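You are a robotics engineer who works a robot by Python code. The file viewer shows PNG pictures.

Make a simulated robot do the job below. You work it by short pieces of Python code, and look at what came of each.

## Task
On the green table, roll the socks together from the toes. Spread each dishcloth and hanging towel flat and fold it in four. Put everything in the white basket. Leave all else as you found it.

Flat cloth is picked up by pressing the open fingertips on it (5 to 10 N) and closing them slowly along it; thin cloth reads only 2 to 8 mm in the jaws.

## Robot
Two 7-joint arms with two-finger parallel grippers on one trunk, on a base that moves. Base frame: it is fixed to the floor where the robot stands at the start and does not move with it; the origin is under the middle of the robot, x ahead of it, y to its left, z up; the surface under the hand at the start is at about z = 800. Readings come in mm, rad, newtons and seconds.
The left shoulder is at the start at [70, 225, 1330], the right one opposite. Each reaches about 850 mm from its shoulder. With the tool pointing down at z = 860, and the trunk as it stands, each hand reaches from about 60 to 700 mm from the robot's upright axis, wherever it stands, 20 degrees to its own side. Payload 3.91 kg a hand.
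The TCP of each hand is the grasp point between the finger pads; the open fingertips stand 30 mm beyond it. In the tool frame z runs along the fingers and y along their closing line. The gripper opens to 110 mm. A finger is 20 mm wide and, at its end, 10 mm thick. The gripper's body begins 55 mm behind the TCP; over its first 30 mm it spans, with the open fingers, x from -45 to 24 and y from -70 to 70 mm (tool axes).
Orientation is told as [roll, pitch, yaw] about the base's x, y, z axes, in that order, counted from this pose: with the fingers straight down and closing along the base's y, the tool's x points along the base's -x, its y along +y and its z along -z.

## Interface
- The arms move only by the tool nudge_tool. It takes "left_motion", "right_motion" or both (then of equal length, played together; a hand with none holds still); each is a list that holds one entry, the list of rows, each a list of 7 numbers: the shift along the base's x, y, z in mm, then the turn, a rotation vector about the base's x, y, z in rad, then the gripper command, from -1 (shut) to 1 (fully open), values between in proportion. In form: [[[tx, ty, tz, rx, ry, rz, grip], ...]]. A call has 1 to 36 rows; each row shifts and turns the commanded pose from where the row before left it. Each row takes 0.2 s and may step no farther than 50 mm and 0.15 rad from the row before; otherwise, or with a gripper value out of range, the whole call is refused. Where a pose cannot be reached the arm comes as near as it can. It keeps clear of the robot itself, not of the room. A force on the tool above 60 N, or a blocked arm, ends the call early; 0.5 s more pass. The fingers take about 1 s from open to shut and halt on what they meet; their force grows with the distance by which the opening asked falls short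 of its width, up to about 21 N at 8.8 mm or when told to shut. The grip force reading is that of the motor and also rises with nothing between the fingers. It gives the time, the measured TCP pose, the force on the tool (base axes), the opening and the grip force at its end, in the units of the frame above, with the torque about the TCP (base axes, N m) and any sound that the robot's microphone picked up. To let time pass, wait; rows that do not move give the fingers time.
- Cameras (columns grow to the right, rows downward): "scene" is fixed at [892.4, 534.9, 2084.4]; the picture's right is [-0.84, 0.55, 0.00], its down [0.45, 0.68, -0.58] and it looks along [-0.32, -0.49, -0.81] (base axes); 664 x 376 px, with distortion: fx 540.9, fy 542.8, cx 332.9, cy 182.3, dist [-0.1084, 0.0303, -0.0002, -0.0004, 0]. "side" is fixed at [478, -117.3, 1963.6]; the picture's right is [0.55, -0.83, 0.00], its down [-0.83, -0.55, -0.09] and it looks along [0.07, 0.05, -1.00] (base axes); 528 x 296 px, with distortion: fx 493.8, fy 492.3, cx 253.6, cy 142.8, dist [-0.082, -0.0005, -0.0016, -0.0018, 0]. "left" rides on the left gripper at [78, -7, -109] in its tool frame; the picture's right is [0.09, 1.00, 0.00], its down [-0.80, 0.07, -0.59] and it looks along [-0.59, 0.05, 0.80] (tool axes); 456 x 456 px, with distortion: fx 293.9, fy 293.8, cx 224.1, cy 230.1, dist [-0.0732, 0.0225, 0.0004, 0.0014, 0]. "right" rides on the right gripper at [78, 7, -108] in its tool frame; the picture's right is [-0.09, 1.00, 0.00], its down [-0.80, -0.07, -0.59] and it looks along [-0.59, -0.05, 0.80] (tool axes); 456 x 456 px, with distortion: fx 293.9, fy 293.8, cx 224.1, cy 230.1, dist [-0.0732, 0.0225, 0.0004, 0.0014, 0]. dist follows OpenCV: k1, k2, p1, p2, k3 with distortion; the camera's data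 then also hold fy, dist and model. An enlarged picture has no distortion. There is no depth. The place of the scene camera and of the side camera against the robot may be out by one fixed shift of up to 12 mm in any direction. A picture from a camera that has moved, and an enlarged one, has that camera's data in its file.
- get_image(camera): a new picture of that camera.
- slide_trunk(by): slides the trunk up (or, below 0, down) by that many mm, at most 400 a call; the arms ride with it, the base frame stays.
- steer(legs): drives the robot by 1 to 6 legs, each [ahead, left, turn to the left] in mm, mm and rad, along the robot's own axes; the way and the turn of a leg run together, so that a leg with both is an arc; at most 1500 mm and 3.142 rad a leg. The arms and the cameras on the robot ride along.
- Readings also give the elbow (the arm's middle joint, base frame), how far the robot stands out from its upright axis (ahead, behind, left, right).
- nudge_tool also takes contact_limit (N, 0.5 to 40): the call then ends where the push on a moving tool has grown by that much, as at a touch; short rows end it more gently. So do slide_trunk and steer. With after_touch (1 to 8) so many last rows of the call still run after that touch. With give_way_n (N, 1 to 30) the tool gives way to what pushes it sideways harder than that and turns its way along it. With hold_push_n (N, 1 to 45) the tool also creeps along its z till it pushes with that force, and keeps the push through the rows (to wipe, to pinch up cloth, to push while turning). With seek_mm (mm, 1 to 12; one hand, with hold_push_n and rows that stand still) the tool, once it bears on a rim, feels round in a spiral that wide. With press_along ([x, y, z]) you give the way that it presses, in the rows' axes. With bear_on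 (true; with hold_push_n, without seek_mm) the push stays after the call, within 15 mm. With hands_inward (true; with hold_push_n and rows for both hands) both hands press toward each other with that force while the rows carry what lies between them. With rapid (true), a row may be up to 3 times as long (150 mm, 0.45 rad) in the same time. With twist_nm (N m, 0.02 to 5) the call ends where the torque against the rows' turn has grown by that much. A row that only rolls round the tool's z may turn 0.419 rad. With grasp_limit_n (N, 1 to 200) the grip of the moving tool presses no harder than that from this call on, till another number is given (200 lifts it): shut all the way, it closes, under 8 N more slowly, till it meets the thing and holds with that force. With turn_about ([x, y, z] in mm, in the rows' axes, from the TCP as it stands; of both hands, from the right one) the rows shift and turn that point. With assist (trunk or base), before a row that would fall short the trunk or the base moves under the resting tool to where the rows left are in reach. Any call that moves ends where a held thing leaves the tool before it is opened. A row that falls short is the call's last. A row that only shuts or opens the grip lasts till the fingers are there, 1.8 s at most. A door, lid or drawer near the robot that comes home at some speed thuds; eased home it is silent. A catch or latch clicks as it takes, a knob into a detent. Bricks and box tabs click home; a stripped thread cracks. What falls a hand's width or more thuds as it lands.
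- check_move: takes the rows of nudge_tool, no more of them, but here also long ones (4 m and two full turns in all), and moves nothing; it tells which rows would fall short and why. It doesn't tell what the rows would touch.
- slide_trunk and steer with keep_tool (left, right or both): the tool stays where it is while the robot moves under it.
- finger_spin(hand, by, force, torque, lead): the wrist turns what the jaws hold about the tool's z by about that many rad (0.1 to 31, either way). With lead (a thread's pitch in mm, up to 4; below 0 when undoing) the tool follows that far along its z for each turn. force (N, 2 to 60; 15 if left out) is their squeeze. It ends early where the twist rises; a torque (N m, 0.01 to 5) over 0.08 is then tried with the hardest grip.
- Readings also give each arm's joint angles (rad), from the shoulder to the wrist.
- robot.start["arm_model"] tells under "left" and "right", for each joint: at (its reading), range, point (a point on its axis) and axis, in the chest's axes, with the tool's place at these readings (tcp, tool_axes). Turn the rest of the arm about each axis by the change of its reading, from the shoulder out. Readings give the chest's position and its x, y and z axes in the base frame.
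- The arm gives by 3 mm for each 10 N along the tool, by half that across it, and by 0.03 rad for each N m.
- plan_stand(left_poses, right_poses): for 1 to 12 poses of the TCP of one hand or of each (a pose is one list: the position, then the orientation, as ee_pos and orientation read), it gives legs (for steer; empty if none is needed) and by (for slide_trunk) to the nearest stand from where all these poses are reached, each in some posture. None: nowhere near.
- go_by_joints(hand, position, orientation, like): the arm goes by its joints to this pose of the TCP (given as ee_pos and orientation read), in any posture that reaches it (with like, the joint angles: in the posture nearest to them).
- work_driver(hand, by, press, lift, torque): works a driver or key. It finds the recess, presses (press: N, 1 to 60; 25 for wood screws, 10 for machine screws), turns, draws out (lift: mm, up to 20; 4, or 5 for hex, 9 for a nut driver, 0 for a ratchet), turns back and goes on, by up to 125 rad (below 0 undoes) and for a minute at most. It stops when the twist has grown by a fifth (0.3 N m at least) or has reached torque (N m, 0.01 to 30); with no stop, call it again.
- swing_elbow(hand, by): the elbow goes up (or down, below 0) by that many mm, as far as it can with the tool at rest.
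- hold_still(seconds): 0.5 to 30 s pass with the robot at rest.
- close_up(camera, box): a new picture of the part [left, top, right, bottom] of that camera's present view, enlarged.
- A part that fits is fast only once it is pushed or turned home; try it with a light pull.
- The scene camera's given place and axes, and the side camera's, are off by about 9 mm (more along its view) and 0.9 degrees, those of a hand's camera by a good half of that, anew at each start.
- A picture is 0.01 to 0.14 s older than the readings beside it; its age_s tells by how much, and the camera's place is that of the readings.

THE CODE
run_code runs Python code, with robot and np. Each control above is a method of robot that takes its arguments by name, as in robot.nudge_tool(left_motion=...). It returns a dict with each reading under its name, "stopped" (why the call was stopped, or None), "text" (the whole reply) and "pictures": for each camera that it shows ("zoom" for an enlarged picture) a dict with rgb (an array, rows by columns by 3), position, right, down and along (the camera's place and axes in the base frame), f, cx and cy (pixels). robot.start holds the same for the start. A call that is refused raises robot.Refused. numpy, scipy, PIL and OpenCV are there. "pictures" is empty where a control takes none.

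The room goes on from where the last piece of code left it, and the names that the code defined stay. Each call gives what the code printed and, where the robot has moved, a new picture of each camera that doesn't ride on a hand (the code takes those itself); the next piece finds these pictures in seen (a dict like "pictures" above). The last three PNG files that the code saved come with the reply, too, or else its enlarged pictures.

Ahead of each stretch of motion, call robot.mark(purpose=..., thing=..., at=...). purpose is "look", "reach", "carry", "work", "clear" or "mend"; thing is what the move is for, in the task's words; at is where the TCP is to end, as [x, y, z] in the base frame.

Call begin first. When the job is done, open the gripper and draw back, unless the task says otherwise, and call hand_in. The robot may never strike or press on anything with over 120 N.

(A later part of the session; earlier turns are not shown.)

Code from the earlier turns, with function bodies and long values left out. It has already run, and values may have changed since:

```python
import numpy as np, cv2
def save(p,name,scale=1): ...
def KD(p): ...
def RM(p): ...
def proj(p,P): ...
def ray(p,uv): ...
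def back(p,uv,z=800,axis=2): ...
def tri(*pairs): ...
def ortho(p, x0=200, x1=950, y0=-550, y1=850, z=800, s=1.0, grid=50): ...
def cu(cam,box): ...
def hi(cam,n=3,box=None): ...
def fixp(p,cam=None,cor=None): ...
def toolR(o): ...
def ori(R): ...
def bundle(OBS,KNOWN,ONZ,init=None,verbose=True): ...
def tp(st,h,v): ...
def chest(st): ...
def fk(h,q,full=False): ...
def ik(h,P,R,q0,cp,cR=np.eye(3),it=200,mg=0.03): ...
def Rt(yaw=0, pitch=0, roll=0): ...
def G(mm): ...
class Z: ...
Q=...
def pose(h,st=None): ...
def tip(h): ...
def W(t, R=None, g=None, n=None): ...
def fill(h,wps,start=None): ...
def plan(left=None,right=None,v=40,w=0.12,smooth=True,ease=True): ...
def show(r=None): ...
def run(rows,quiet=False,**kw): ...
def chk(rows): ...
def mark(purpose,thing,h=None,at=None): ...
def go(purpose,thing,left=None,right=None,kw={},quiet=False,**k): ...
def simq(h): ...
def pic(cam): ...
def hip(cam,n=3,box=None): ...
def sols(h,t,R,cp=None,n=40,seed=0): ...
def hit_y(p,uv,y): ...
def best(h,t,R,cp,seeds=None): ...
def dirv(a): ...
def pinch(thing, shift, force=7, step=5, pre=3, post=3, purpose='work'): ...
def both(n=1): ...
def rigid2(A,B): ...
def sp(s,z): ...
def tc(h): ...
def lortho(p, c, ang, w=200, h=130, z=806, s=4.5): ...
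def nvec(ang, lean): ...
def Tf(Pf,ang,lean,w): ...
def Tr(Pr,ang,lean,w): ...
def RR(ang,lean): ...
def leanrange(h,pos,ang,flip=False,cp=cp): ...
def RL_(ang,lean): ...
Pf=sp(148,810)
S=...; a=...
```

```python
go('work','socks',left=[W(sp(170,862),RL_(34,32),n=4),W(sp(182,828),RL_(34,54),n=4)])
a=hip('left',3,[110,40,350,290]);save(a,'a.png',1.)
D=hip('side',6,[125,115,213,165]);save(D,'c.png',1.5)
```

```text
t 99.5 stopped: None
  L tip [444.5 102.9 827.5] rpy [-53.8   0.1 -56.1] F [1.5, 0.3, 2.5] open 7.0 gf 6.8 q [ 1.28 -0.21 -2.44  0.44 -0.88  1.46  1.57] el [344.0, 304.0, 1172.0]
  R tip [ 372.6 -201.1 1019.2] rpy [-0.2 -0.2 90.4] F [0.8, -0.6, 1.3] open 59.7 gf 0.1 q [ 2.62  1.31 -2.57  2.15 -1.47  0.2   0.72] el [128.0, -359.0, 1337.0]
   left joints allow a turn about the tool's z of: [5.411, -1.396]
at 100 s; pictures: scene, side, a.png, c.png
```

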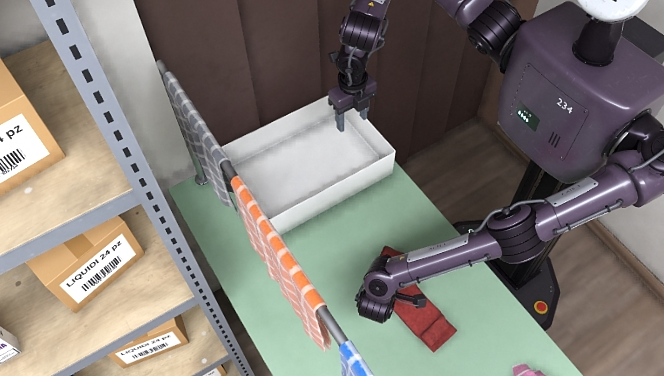

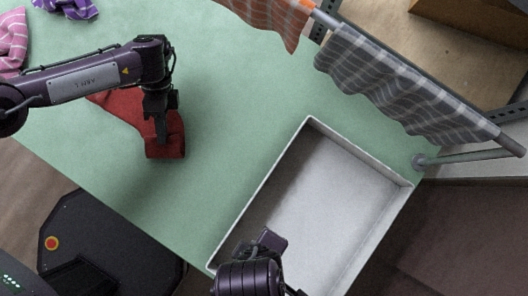

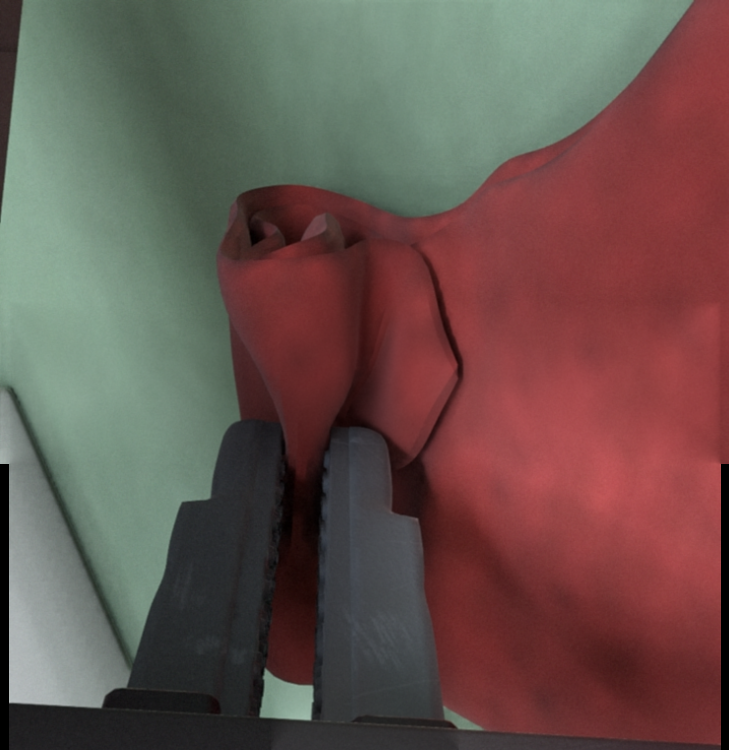

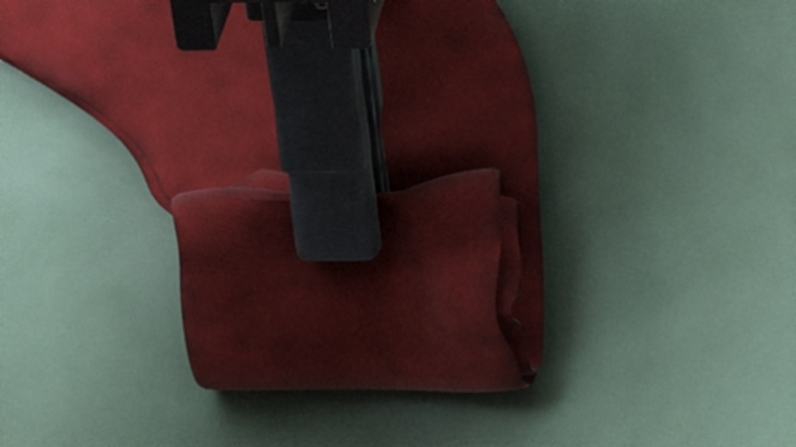

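```python
go('work','socks',left=[W(sp(190,836),RL_(37,54),n=2),W(sp(210,836),RL_(40,52),n=3)])
a=hip('left',3,[110,40,350,290]);save(a,'a.png',1.)
D=hip('side',6,[125,108,213,158]);save(D,'c.png',1.5)
```

```text
t 102.6 stopped: None
  L tip [465.5 119.3 836. ] rpy [-52.3   0.  -50.2] F [0.4, 0.7, 2.0] open 7.0 gf 7.3 q [ 1.33 -0.09 -2.31  0.56 -0.91  1.34  1.6 ] el [356.0, 336.0, 1186.0]
  R tip [ 372.7 -201.4 1019. ] rpy [-0.2 -0.2 90.4] F [-0.6, 0.3, 1.5] open 59.7 gf 0.0 q [ 2.62  1.31 -2.57  2.15 -1.47  0.2   0.72] el [128.0, -359.0, 1337.0]
   left joints allow a turn about the tool's z of: [5.411, -1.571]
at 103 s; pictures: scene, side, a.png, c.png
```

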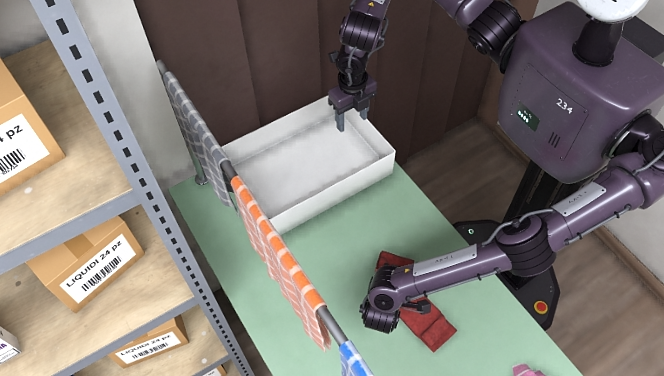

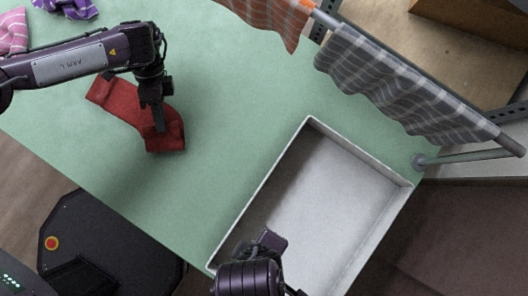

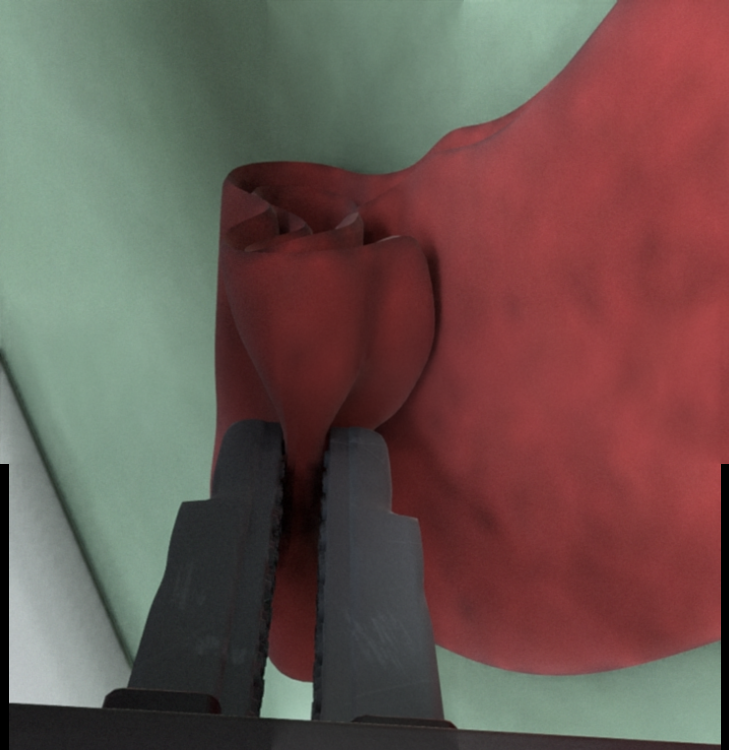

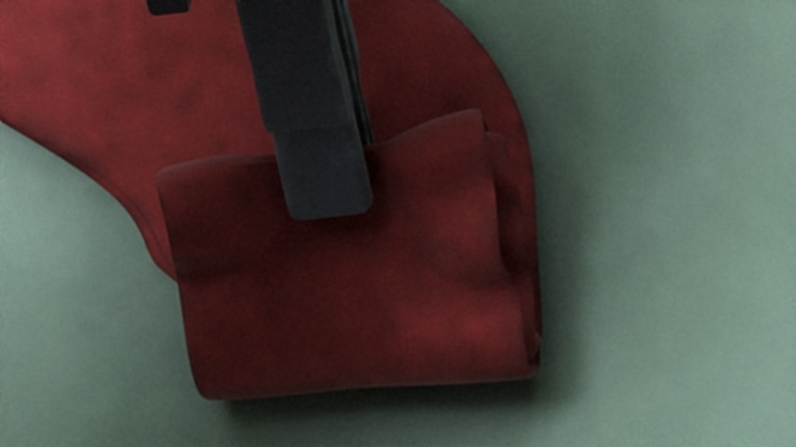

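```python
ang=44
Te=sp(201,826)+2*dirv(124)
Pr=Te-3.5*nvec(ang,52)
go('work','socks',left=[W(Te,RL_(ang,52),n=2)])
go('clear','socks',left=[W(Tr(Pr,ang,44,16),RL_(ang,44),21,n=3),W(Tr(Pr,ang,28,30),RL_(ang,28),36,n=3),W(Tr(Pr+[0,0,1],ang,14,46),RL_(ang,14),48,n=2),W(Tr(Pr+[0,0,42],ang,0,48),RL_(ang,0),48,n=3)],ease=False)
a=hip('left',2);save(a,'a.png',1)
S=hip('scene',5,[350,220,470,360]);save(S,'b.png',1)
C=np.array([455,115,0.])
save(np.vstack([lortho(a,C,44,w=260,h=160,z=815,s=3.5),lortho(S,C,44,w=260,h=160,z=815,s=3.5)]),'c.png')
```

```text
t 103.5 stopped: None
  L tip [459.1 115.7 826.8] rpy [-51.8   0.3 -45.7] F [1.7, 0.8, 2.5] open 7.0 gf 6.9 q [ 1.3  -0.01 -2.13  0.64 -1.    1.16  1.58] el [356.0, 358.0, 1180.0]
  R tip [ 372.7 -201.5 1019. ] rpy [-0.2 -0.2 90.4] F [-0.1, -0.7, 1.4] open 59.7 gf 0.0 q [ 2.62  1.31 -2.57  2.15 -1.47  0.2   0.72] el [128.0, -359.0, 1337.0]
   left joints allow a turn about the tool's z of: [5.411, -1.745]
t 107.0 stopped: None
  L tip [473.9 130.4 870.4] rpy [  0.2   0.1 -46. ] F [0.8, -0.2, 1.4] open 48.3 gf 0.1 q [ 1.57  0.08 -1.93  1.38 -1.22  0.06  2.08] el [371.0, 382.0, 1264.0]
  R tip [ 373.1 -201.2 1018.9] rpy [-0.1 -0.2 90.4] F [0.5, -0.6, 0.8] open 59.7 gf 0.0 q [ 2.62  1.31 -2.57  2.15 -1.47  0.2   0.72] el [129.0, -359.0, 1338.0]
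   left joints allow a turn about the tool's z of: [5.411, -1.047]
at 107 s; pictures: scene, side, a.png, b.png, c.png
```

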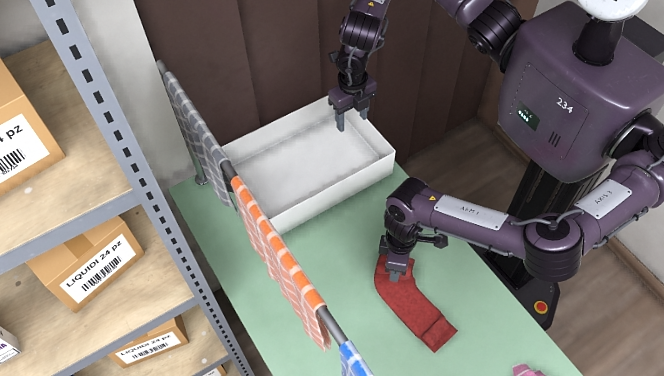

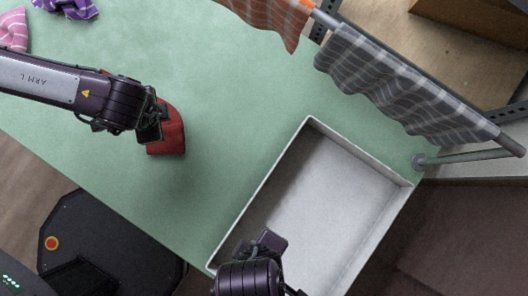

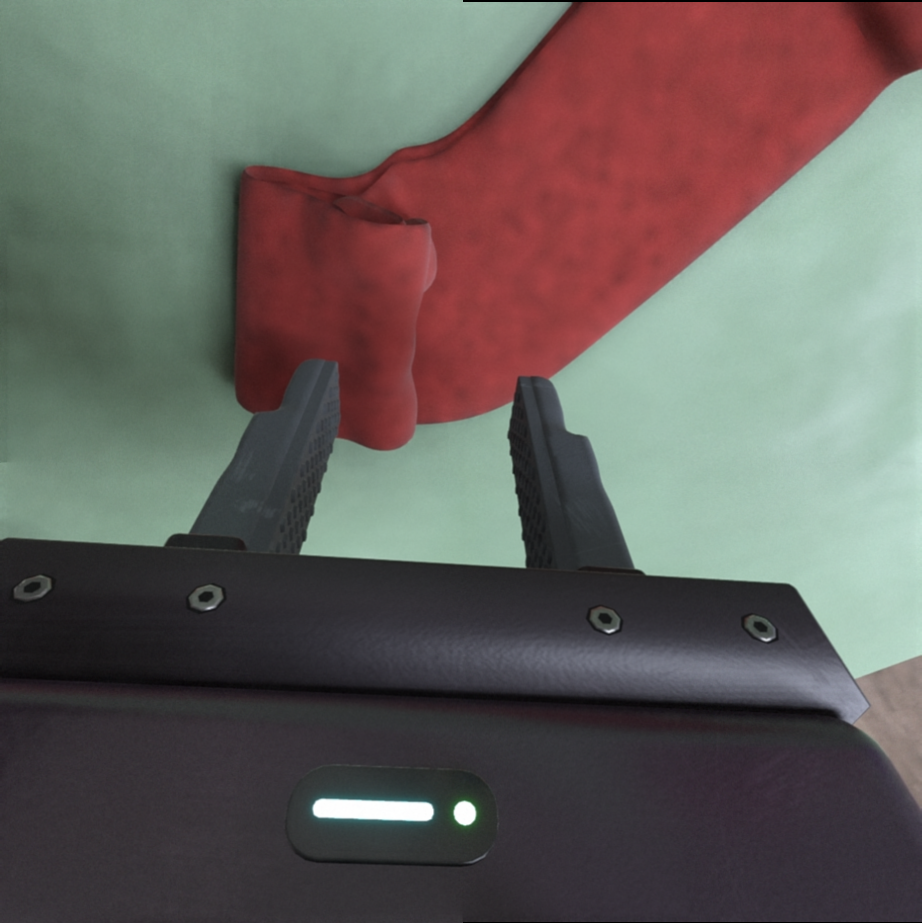

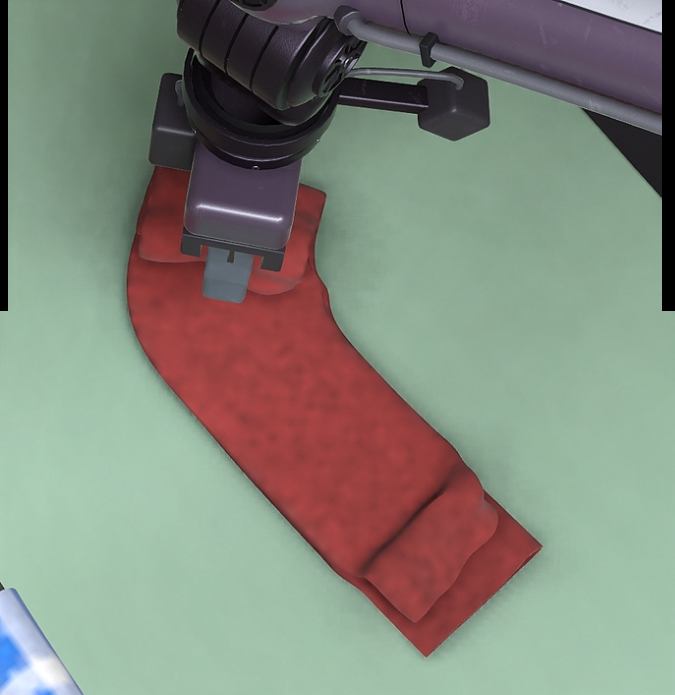

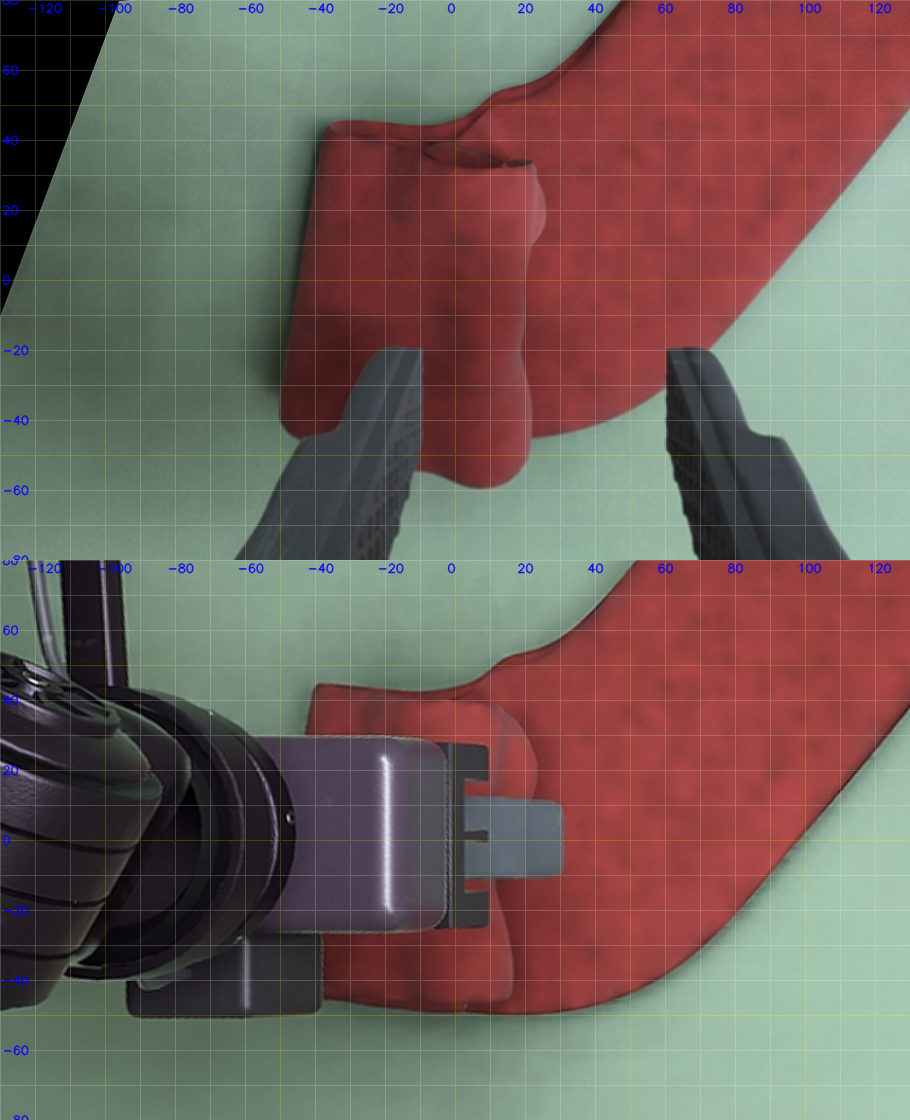

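```python
def uv(u,v,z,C=C,ang=44): p=C+u*dirv(ang)+v*dirv(ang+90);p[2]=z;return p
go('reach','socks',left=[W(uv(4,-4,845),RL_(44,0),52,n=2),W(uv(3,-4,808.5),RL_(44,0),52,n=4),W(None,n=1)])
a=hip('left',3,[110,40,350,290]);save(a,'a.png',1.)
```

```text
t 108.8 stopped: None
  L tip [458.9 113.9 810.8] rpy [ -0.2  -0.4 -46. ] F [2.8, 0.5, 8.2] open 51.3 gf 0.0 q [ 1.45  0.01 -1.98  1.28 -1.13 -0.01  2.07] el [367.0, 363.0, 1226.0]
  R tip [ 372.5 -201.2 1019. ] rpy [-0.2 -0.2 90.4] F [0.4, -0.6, 0.9] open 59.7 gf 0.0 q [ 2.62  1.31 -2.57  2.15 -1.46  0.2   0.72] el [129.0, -359.0, 1338.0]
   left joints allow a turn about the tool's z of: [5.411, -1.222]
at 110 s; pictures: scene, side, a.png
```

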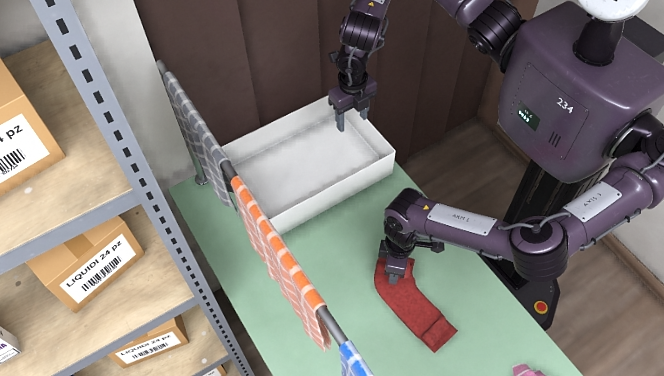

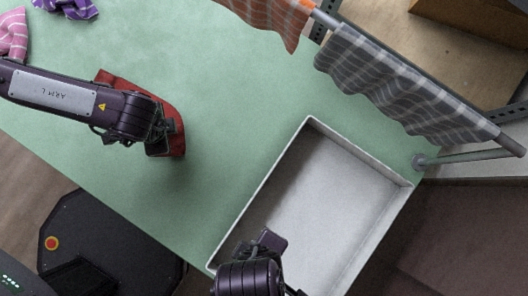

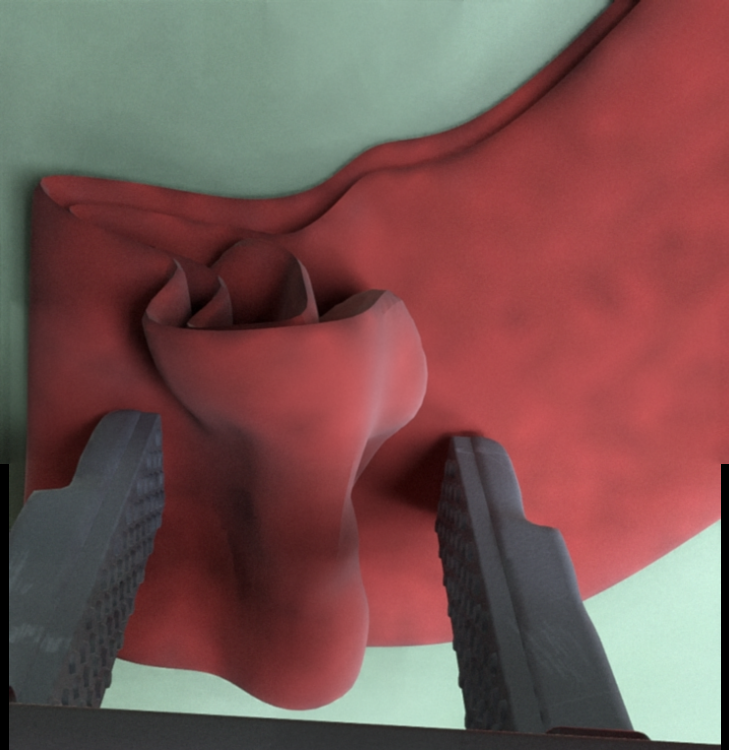

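```python
go('work','socks',left=[W(uv(2,-4,810.5),RL_(44,6),44,n=2),W(uv(-4,-4,811),RL_(44,4),20,n=4),W(uv(-7,-4,812),RL_(44,-6),0,n=3),W(None,n=3)],ease=False,smooth=False)
a=hip('left',3,[110,40,350,290]);save(a,'a.png',1.)
```

```text
t 112.0 stopped: None
  L tip [453.2 107.3 811.6] rpy [  5.8  -0.1 -46.3] F [1.6, 0.0, 4.7] open 8.6 gf 7.0 q [ 1.47 -0.07 -2.02  1.29 -1.17 -0.07  2.16] el [366.0, 339.0, 1231.0]
  R tip [ 372.6 -201.3 1019.1] rpy [-0.2 -0.2 90.4] F [-0.5, 0.0, 0.7] open 59.7 gf 0.1 q [ 2.62  1.31 -2.57  2.15 -1.47  0.2   0.72] el [129.0, -359.0, 1338.0]
   left joints allow a turn about the tool's z of: [2.618, -1.047]
at 112 s; pictures: scene, side, a.png
```

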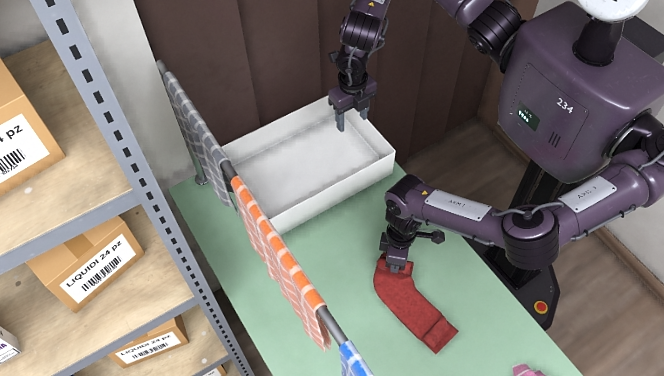

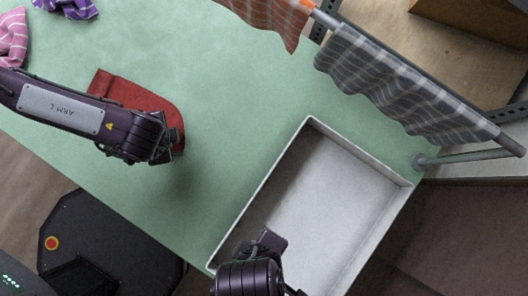

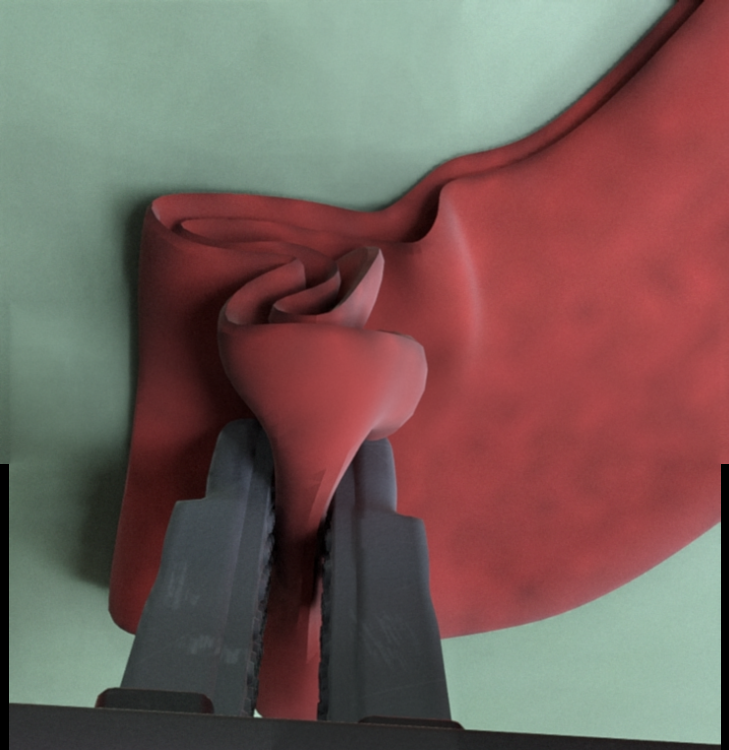

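```python
def release(Te,ang,lean,w,thing='socks',up=42,push=0):
    Pr=Te-w/2*nvec(ang,lean);d=dirv(ang)*push
    go('clear',thing,left=[W(Tr(Pr,ang,lean-10,w+8),RL_(ang,lean-10),w+13,n=3),W(Tr(Pr+d*.4,ang,28,30),RL_(ang,28),36,n=3),W(Tr(Pr+d+[0,0,1],ang,13,48),RL_(ang,13),50,n=2),W(Tr(Pr+d+[0,0,up],ang,0,50),RL_(ang,0),50,n=3)],ease=False)
def view(C,ang,z=815):
    a=hip('left',2);save(a,'a.png',1)
    u=proj(pic('scene'),np.array([C[0],C[1],810.]))
    S=hip('scene',5,[max(0,u[0]-60),max(0,u[1]-36),u[0]+60,min(376,u[1]+70)])
    save(np.vstack([lortho(a,C,ang,w=260,h=160,z=z,s=3.5),lortho(S,C,ang,w=260,h=160,z=z,s=3.5)]),'c.png')
Te=uv(-27,-2,827)
go('work','socks',left=[W(uv(-14,-3,830),RL_(43,18),n=3),W(Te,RL_(42,55),n=5)])
a=hip('left',3,[110,40,350,290]);save(a,'b.png',1.)
release(Te,42,55,8.5,push=8)
view(C,44)
```

```text
t 114.4 stopped: None
  L tip [436.9  94.6 825.2] rpy [-54.6   0.3 -48. ] F [0.4, -0.3, 1.0] open 8.4 gf 5.6 q [ 1.27 -0.07 -2.12  0.59 -1.05  1.19  1.52] el [351.0, 340.0, 1171.0]
  R tip [ 372.7 -201.5 1019.1] rpy [-0.2 -0.2 90.4] F [1.5, -0.5, 0.6] open 59.7 gf 0.0 q [ 2.62  1.31 -2.57  2.15 -1.47  0.2   0.72] el [128.0, -359.0, 1337.0]
   left joints allow a turn about the tool's z of: [5.585, -1.571]
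t 117.9 stopped: None
  L tip [460.3 114.9 871.9] rpy [ -0.1   0.  -48.1] F [1.2, -0.7, 1.4] open 49.7 gf 0.2 q [ 1.56  0.05 -1.91  1.39 -1.23  0.05  2.08] el [371.0, 375.0, 1261.0]
  R tip [ 372.7 -201.4 1019.1] rpy [-0.2 -0.2 90.4] F [-1.7, 0.2, 1.0] open 59.7 gf 0.0 q [ 2.62  1.31 -2.57  2.15 -1.47  0.2   0.72] el [128.0, -359.0, 1338.0]
   left joints allow a turn about the tool's z of: [5.585, -1.047]
at 118 s; pictures: scene, side, b.png, a.png, c.png
```

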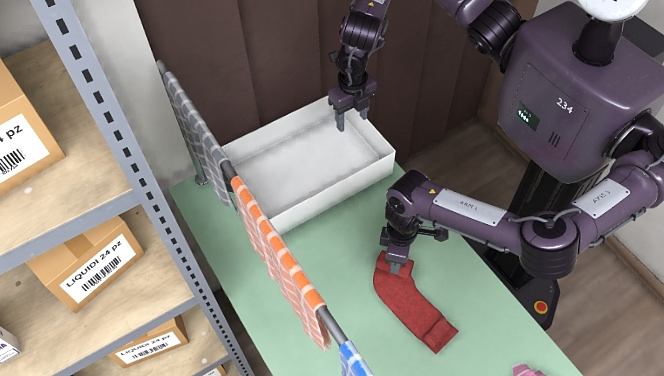

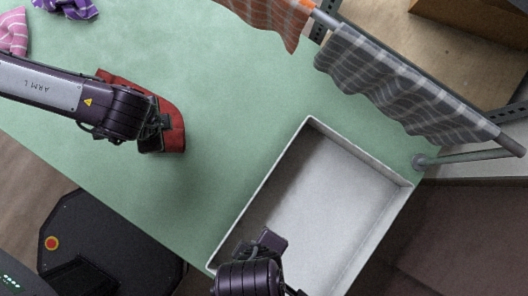

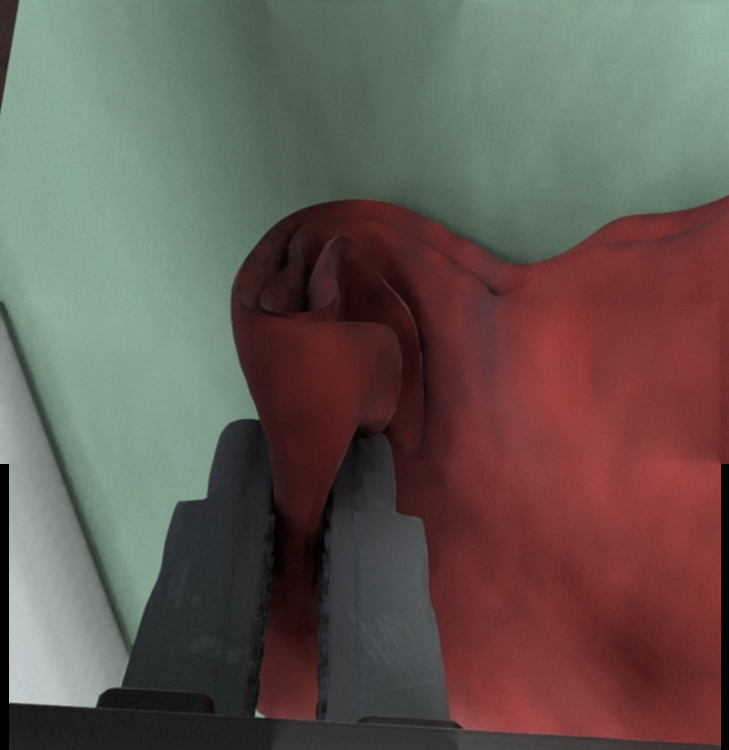

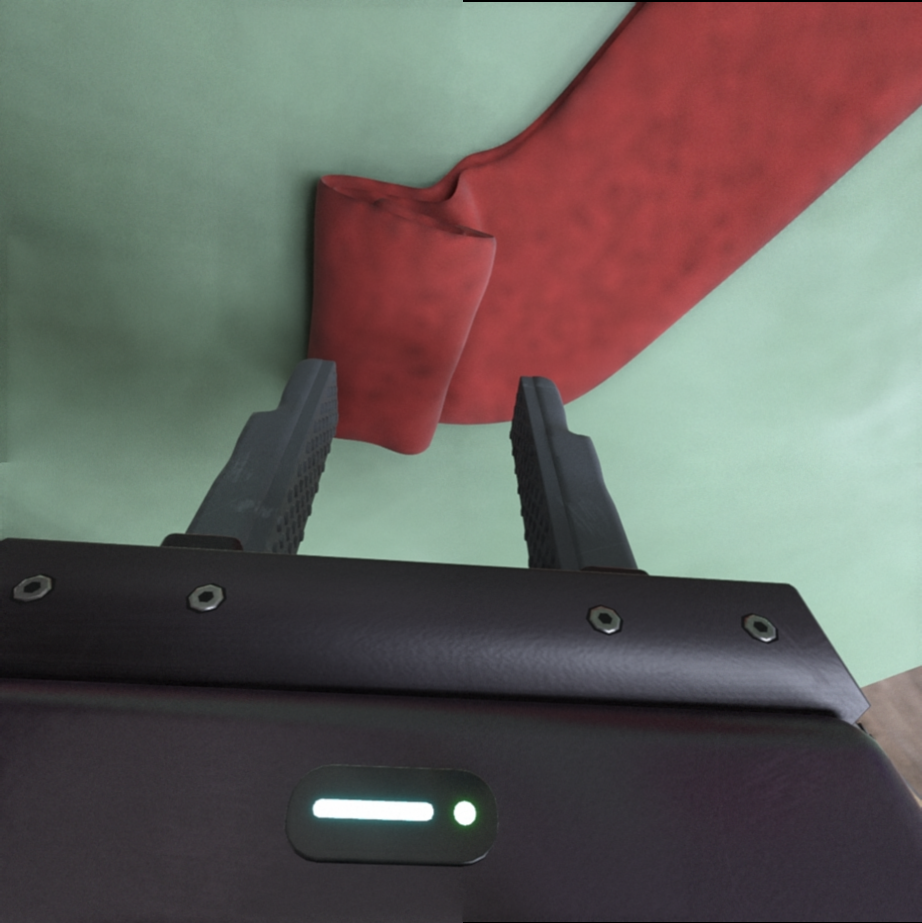

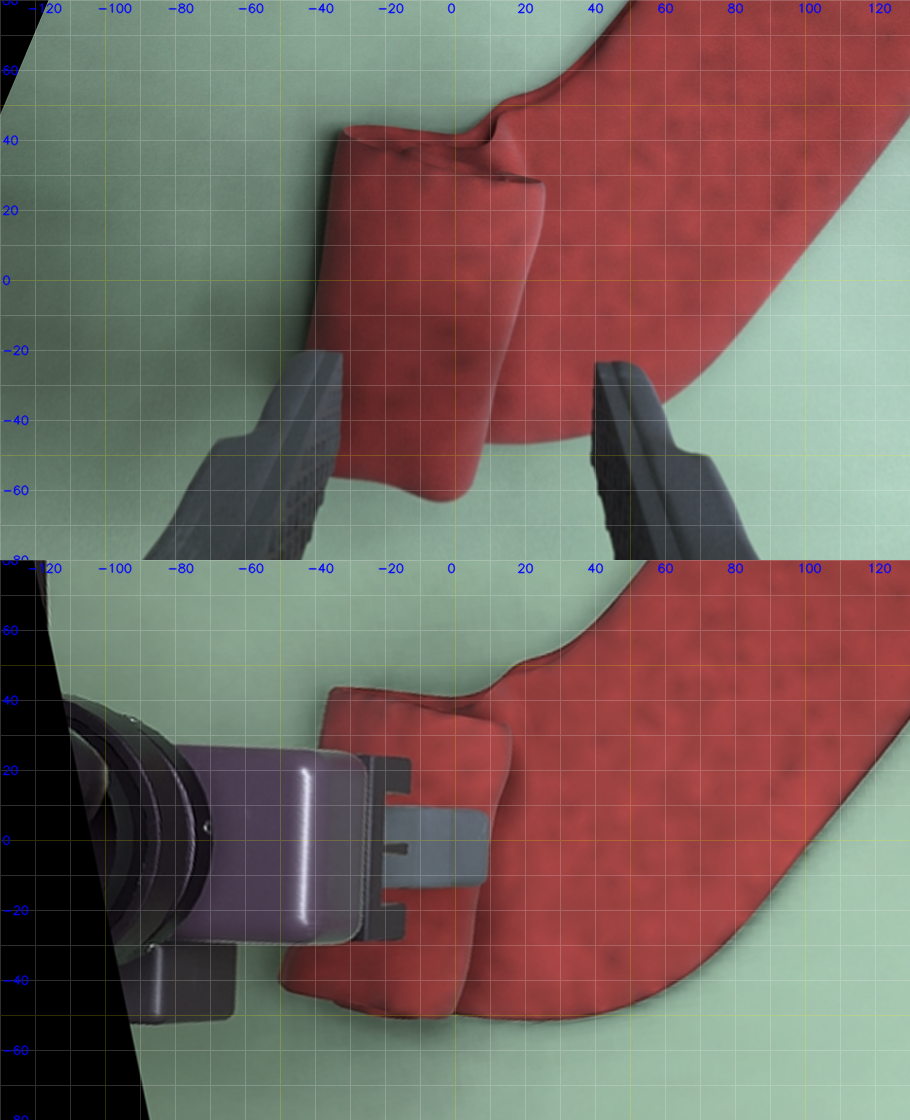

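```python
def reach_rear(rear,ang,zf,depth=27,gap=5,thing='socks',hov=848):
    # rear: middle of the roll's rear edge; front pad pins 'depth' ahead of it at height zf
    Pf=np.array(rear,float)+depth*dirv(ang);Pf[2]=zf
    L=depth+gap;lean=-np.degrees(np.arctan2(zf-804.5,L));w=float(np.hypot(L,zf-804.5))
    T=Tf(Pf,ang,lean,w);H=T.copy();H[2]=hov;H-=6*dirv(ang)
    rows=plan(left=[W(H,RL_(ang,lean*.8),w,n=3),W(T,RL_(ang,lean),w,n=4),W(None,n=1)]);mark('reach',thing);run(rows)
    print('lean',lean,'w',w)
    return Pf,lean,w
def close_rear(Pf,ang,lean,w,wf=12,lean2=None,thing='socks'):
    lean2=lean if lean2 is None else lean2
    go('work',thing,left=[W(Tf(Pf,ang,lean,w-1),RL_(ang,lean),w-5,n=1),W(Tf(Pf,ang,(lean+lean2)/2,(w+wf)/2),RL_(ang,(lean+lean2)/2),(w+wf)/2-5,n=3),W(Tf(Pf,ang,lean2,wf),RL_(ang,lean2),0,n=4),W(None,n=3)],ease=False,smooth=False)
Pf,lean,w=reach_rear(uv(-41,-7,0),37,816,depth=28)
a=hip('left',3,[110,40,350,290]);save(a,'a.png',1.)
```

```text
t 119.8 stopped: None
  L tip [439.7  88.1 811. ] rpy [ 18.9   0.1 -53. ] F [1.3, -0.6, 3.4] open 34.6 gf 0.6 q [ 1.46 -0.26 -2.09  1.27 -1.28 -0.23  2.24] el [352.0, 283.0, 1229.0]
  R tip [ 372.4 -201.4 1019.1] rpy [-0.2 -0.2 90.4] F [1.2, 0.5, 0.1] open 59.7 gf 0.2 q [ 2.62  1.31 -2.57  2.15 -1.47  0.2   0.72] el [129.0, -358.0, 1338.0]
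   left joints allow a turn about the tool's z of: [1.047, -0.873]
lean -19.21267181718563 w 34.9463875100131
at 120 s; pictures: scene, side, a.png
```

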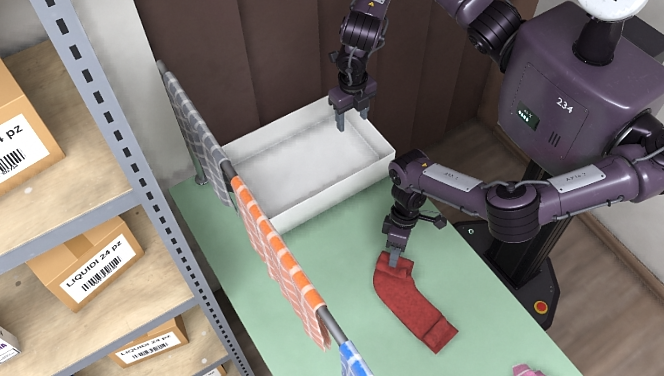

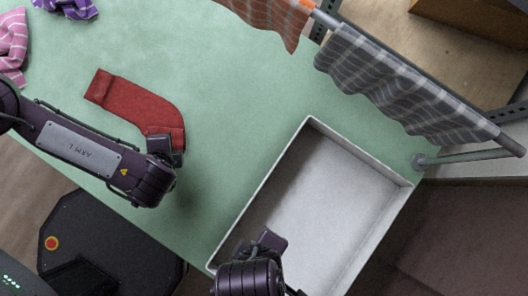

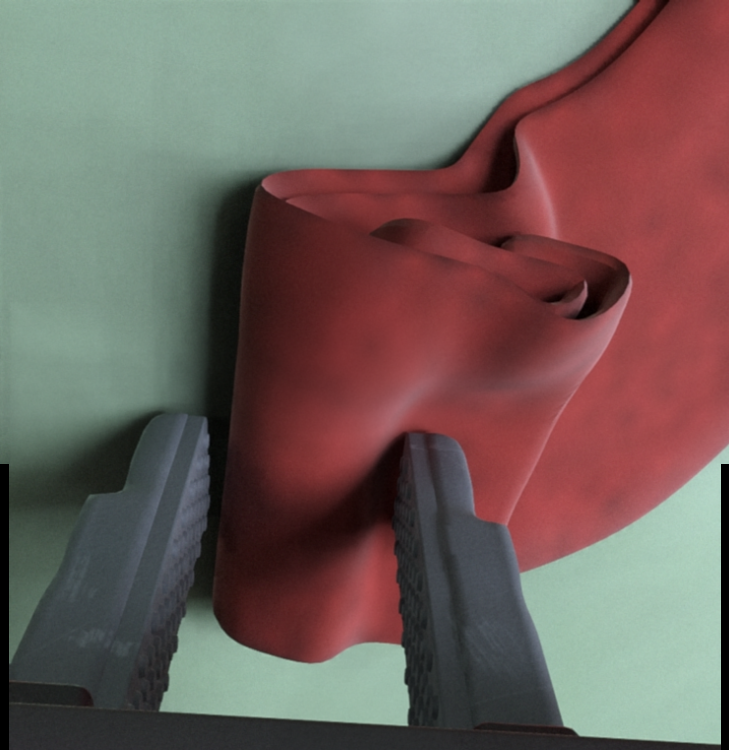

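```python
close_rear(Pf,37,lean,w,wf=12,lean2=-21)
a=hip('left',3,[110,40,350,290]);save(a,'a.png',1.)
if Q.st['left_opening']>6:
    Te=np.array([481,167,829.])
    go('work','socks',left=[W([450,108,842],RL_(46,-4),n=3),W([467,138,853],RL_(58,26),n=3),W([478,160,843],RL_(67,46),n=2),W(Te,RL_(70,55),n=2)])
    a=hip('left',3,[110,40,350,290]);save(a,'b.png',1.)
    D=hip('side',5,[105,95,210,154]);save(D,'c.png',1.5)
```

```text
t 122.2 stopped: None
  L tip [448.1  94.9 813.6] rpy [ 21.1   0.  -53. ] F [0.1, -1.2, 2.3] open 8.6 gf 20.1 q [ 1.48 -0.28 -2.11  1.27 -1.28 -0.23  2.25] el [352.0, 280.0, 1234.0]
  R tip [ 372.5 -201.5 1019. ] rpy [-0.2 -0.2 90.4] F [-0.7, 0.3, 0.8] open 59.7 gf 0.0 q [ 2.61  1.31 -2.57  2.15 -1.46  0.2   0.72] el [129.0, -358.0, 1340.0]
   left joints allow a turn about the tool's z of: [1.047, -0.873]
t 125.5 stopped: None
  L tip [481.4 167.4 828.1] rpy [-54.8   0.1 -19.7] F [1.1, -0.2, 2.8] open 7.8 gf 18.4 q [ 1.15  0.49 -1.69  1.1  -0.85  0.74  1.89] el [318.0, 503.0, 1156.0]
  R tip [ 372.7 -201.3 1019. ] rpy [-0.2 -0.2 90.4] F [1.1, 1.2, 0.4] open 59.7 gf 0.0 q [ 2.62  1.32 -2.57  2.15 -1.47  0.2   0.72] el [128.0, -359.0, 1337.0]
   left joints allow a turn about the tool's z of: [5.76, -1.571]
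at 126 s; pictures: scene, side, a.png, b.png, c.png
```

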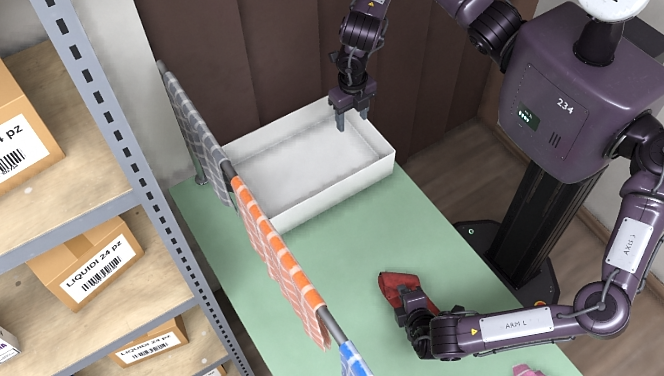

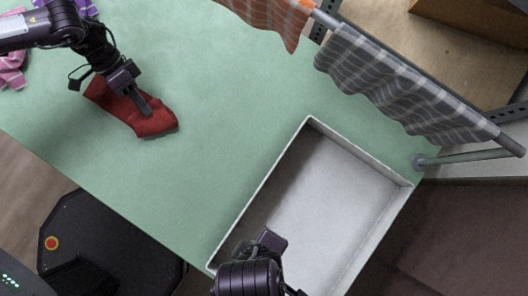

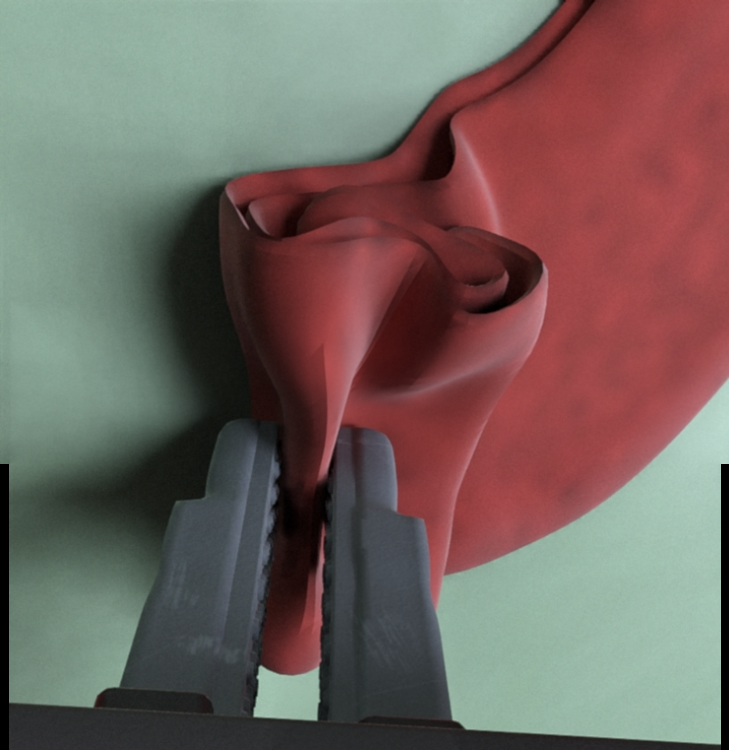

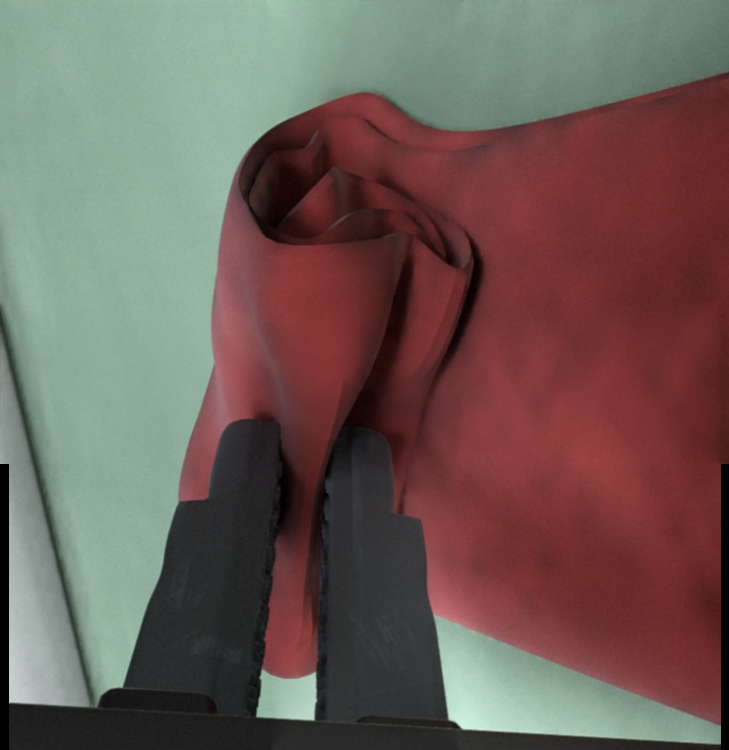

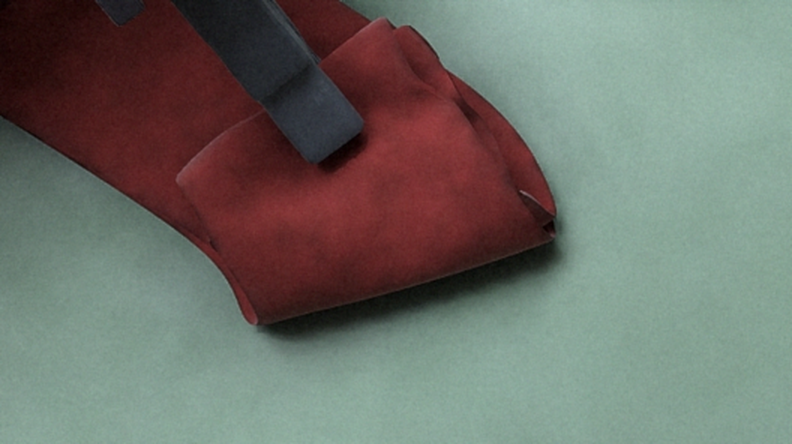

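```python
go('work','socks',left=[W([478,158,839],RL_(70,57),n=2),W([472,143,834],RL_(70,58),n=2),W([474,148,827],RL_(71,58),n=2),W([481,170,822],RL_(74,55),n=4)])
a=hip('left',3,[110,40,350,290]);save(a,'b.png',1.)
D=hip('side',5,[105,95,210,154]);save(D,'c.png',1.5)
```

```text
t 128.4 stopped: None
  L tip [480.7 169.7 821.9] rpy [-55.3  -0.3 -16.5] F [0.0, -0.3, 3.4] open 7.8 gf 18.7 q [ 1.09  0.54 -1.63  1.14 -0.82  0.68  1.91] el [307.0, 515.0, 1146.0]
  R tip [ 372.7 -201.4 1019. ] rpy [-0.2 -0.2 90.4] F [0.6, -0.5, 1.1] open 59.7 gf 0.1 q [ 2.62  1.31 -2.57  2.15 -1.47  0.2   0.72] el [128.0, -359.0, 1337.0]
   left joints allow a turn about the tool's z of: [5.76, -1.571]
at 131 s; pictures: scene, side, b.png, c.png
```

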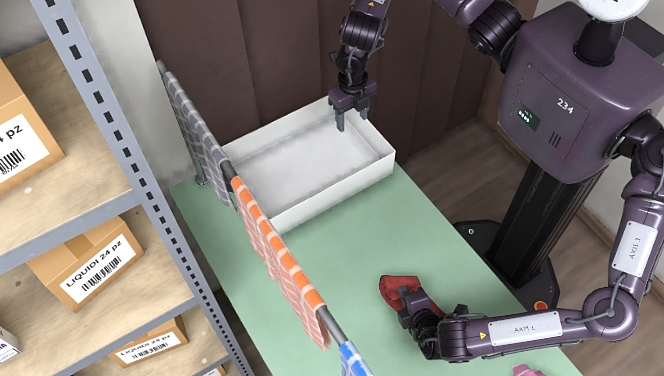

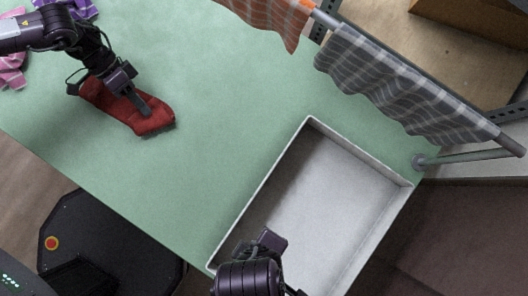

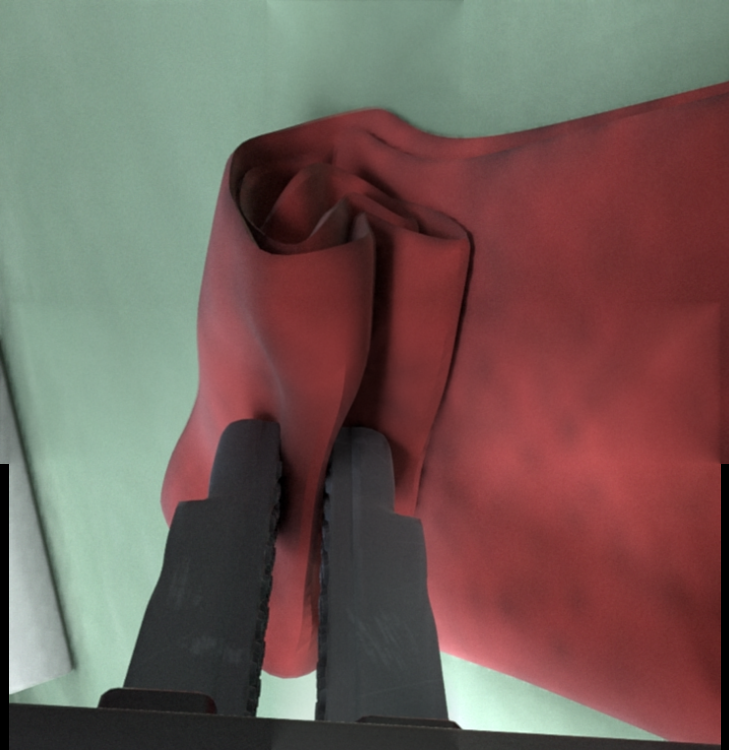

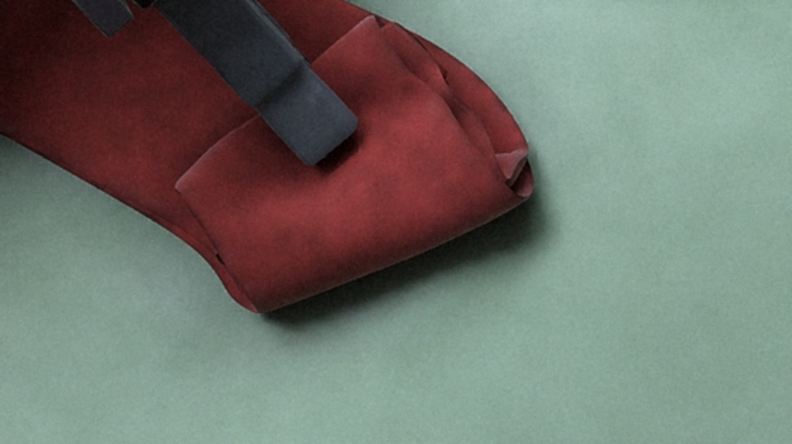

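```python
T=tip('left');ax=pose('left')[1][:,2]
go('clear','socks',left=[W(T+[0,0,3],None,16,n=3),W(T-30*ax+[0,0,-2],None,18,n=3),W(T+[-2,5,62],RL_(74,10),66,n=5),W([476,160,880],RL_(74,0),70,n=1)],ease=False)
C2=np.array([475,160,0.]);view(C2,74,z=820)
```

```text
t 134.4 stopped: None
  L tip [476.3 161.2 880.7] rpy [  0.4  -0.2 -15.6] F [1.0, 0.0, 1.9] open 71.0 gf 0.0 q [ 1.52  0.19 -1.81  1.44 -1.32 -0.03  2.55] el [368.0, 417.0, 1250.0]
  R tip [ 372.7 -200.2 1019.5] rpy [-0.2 -0.2 90.4] F [0.4, 0.2, -0.2] open 59.7 gf 0.1 q [ 2.62  1.31 -2.57  2.15 -1.47  0.2   0.72] el [128.0, -359.0, 1338.0]
   left joints allow a turn about the tool's z of: [5.934, -0.524]
at 134 s; pictures: scene, side, a.png, c.png
```

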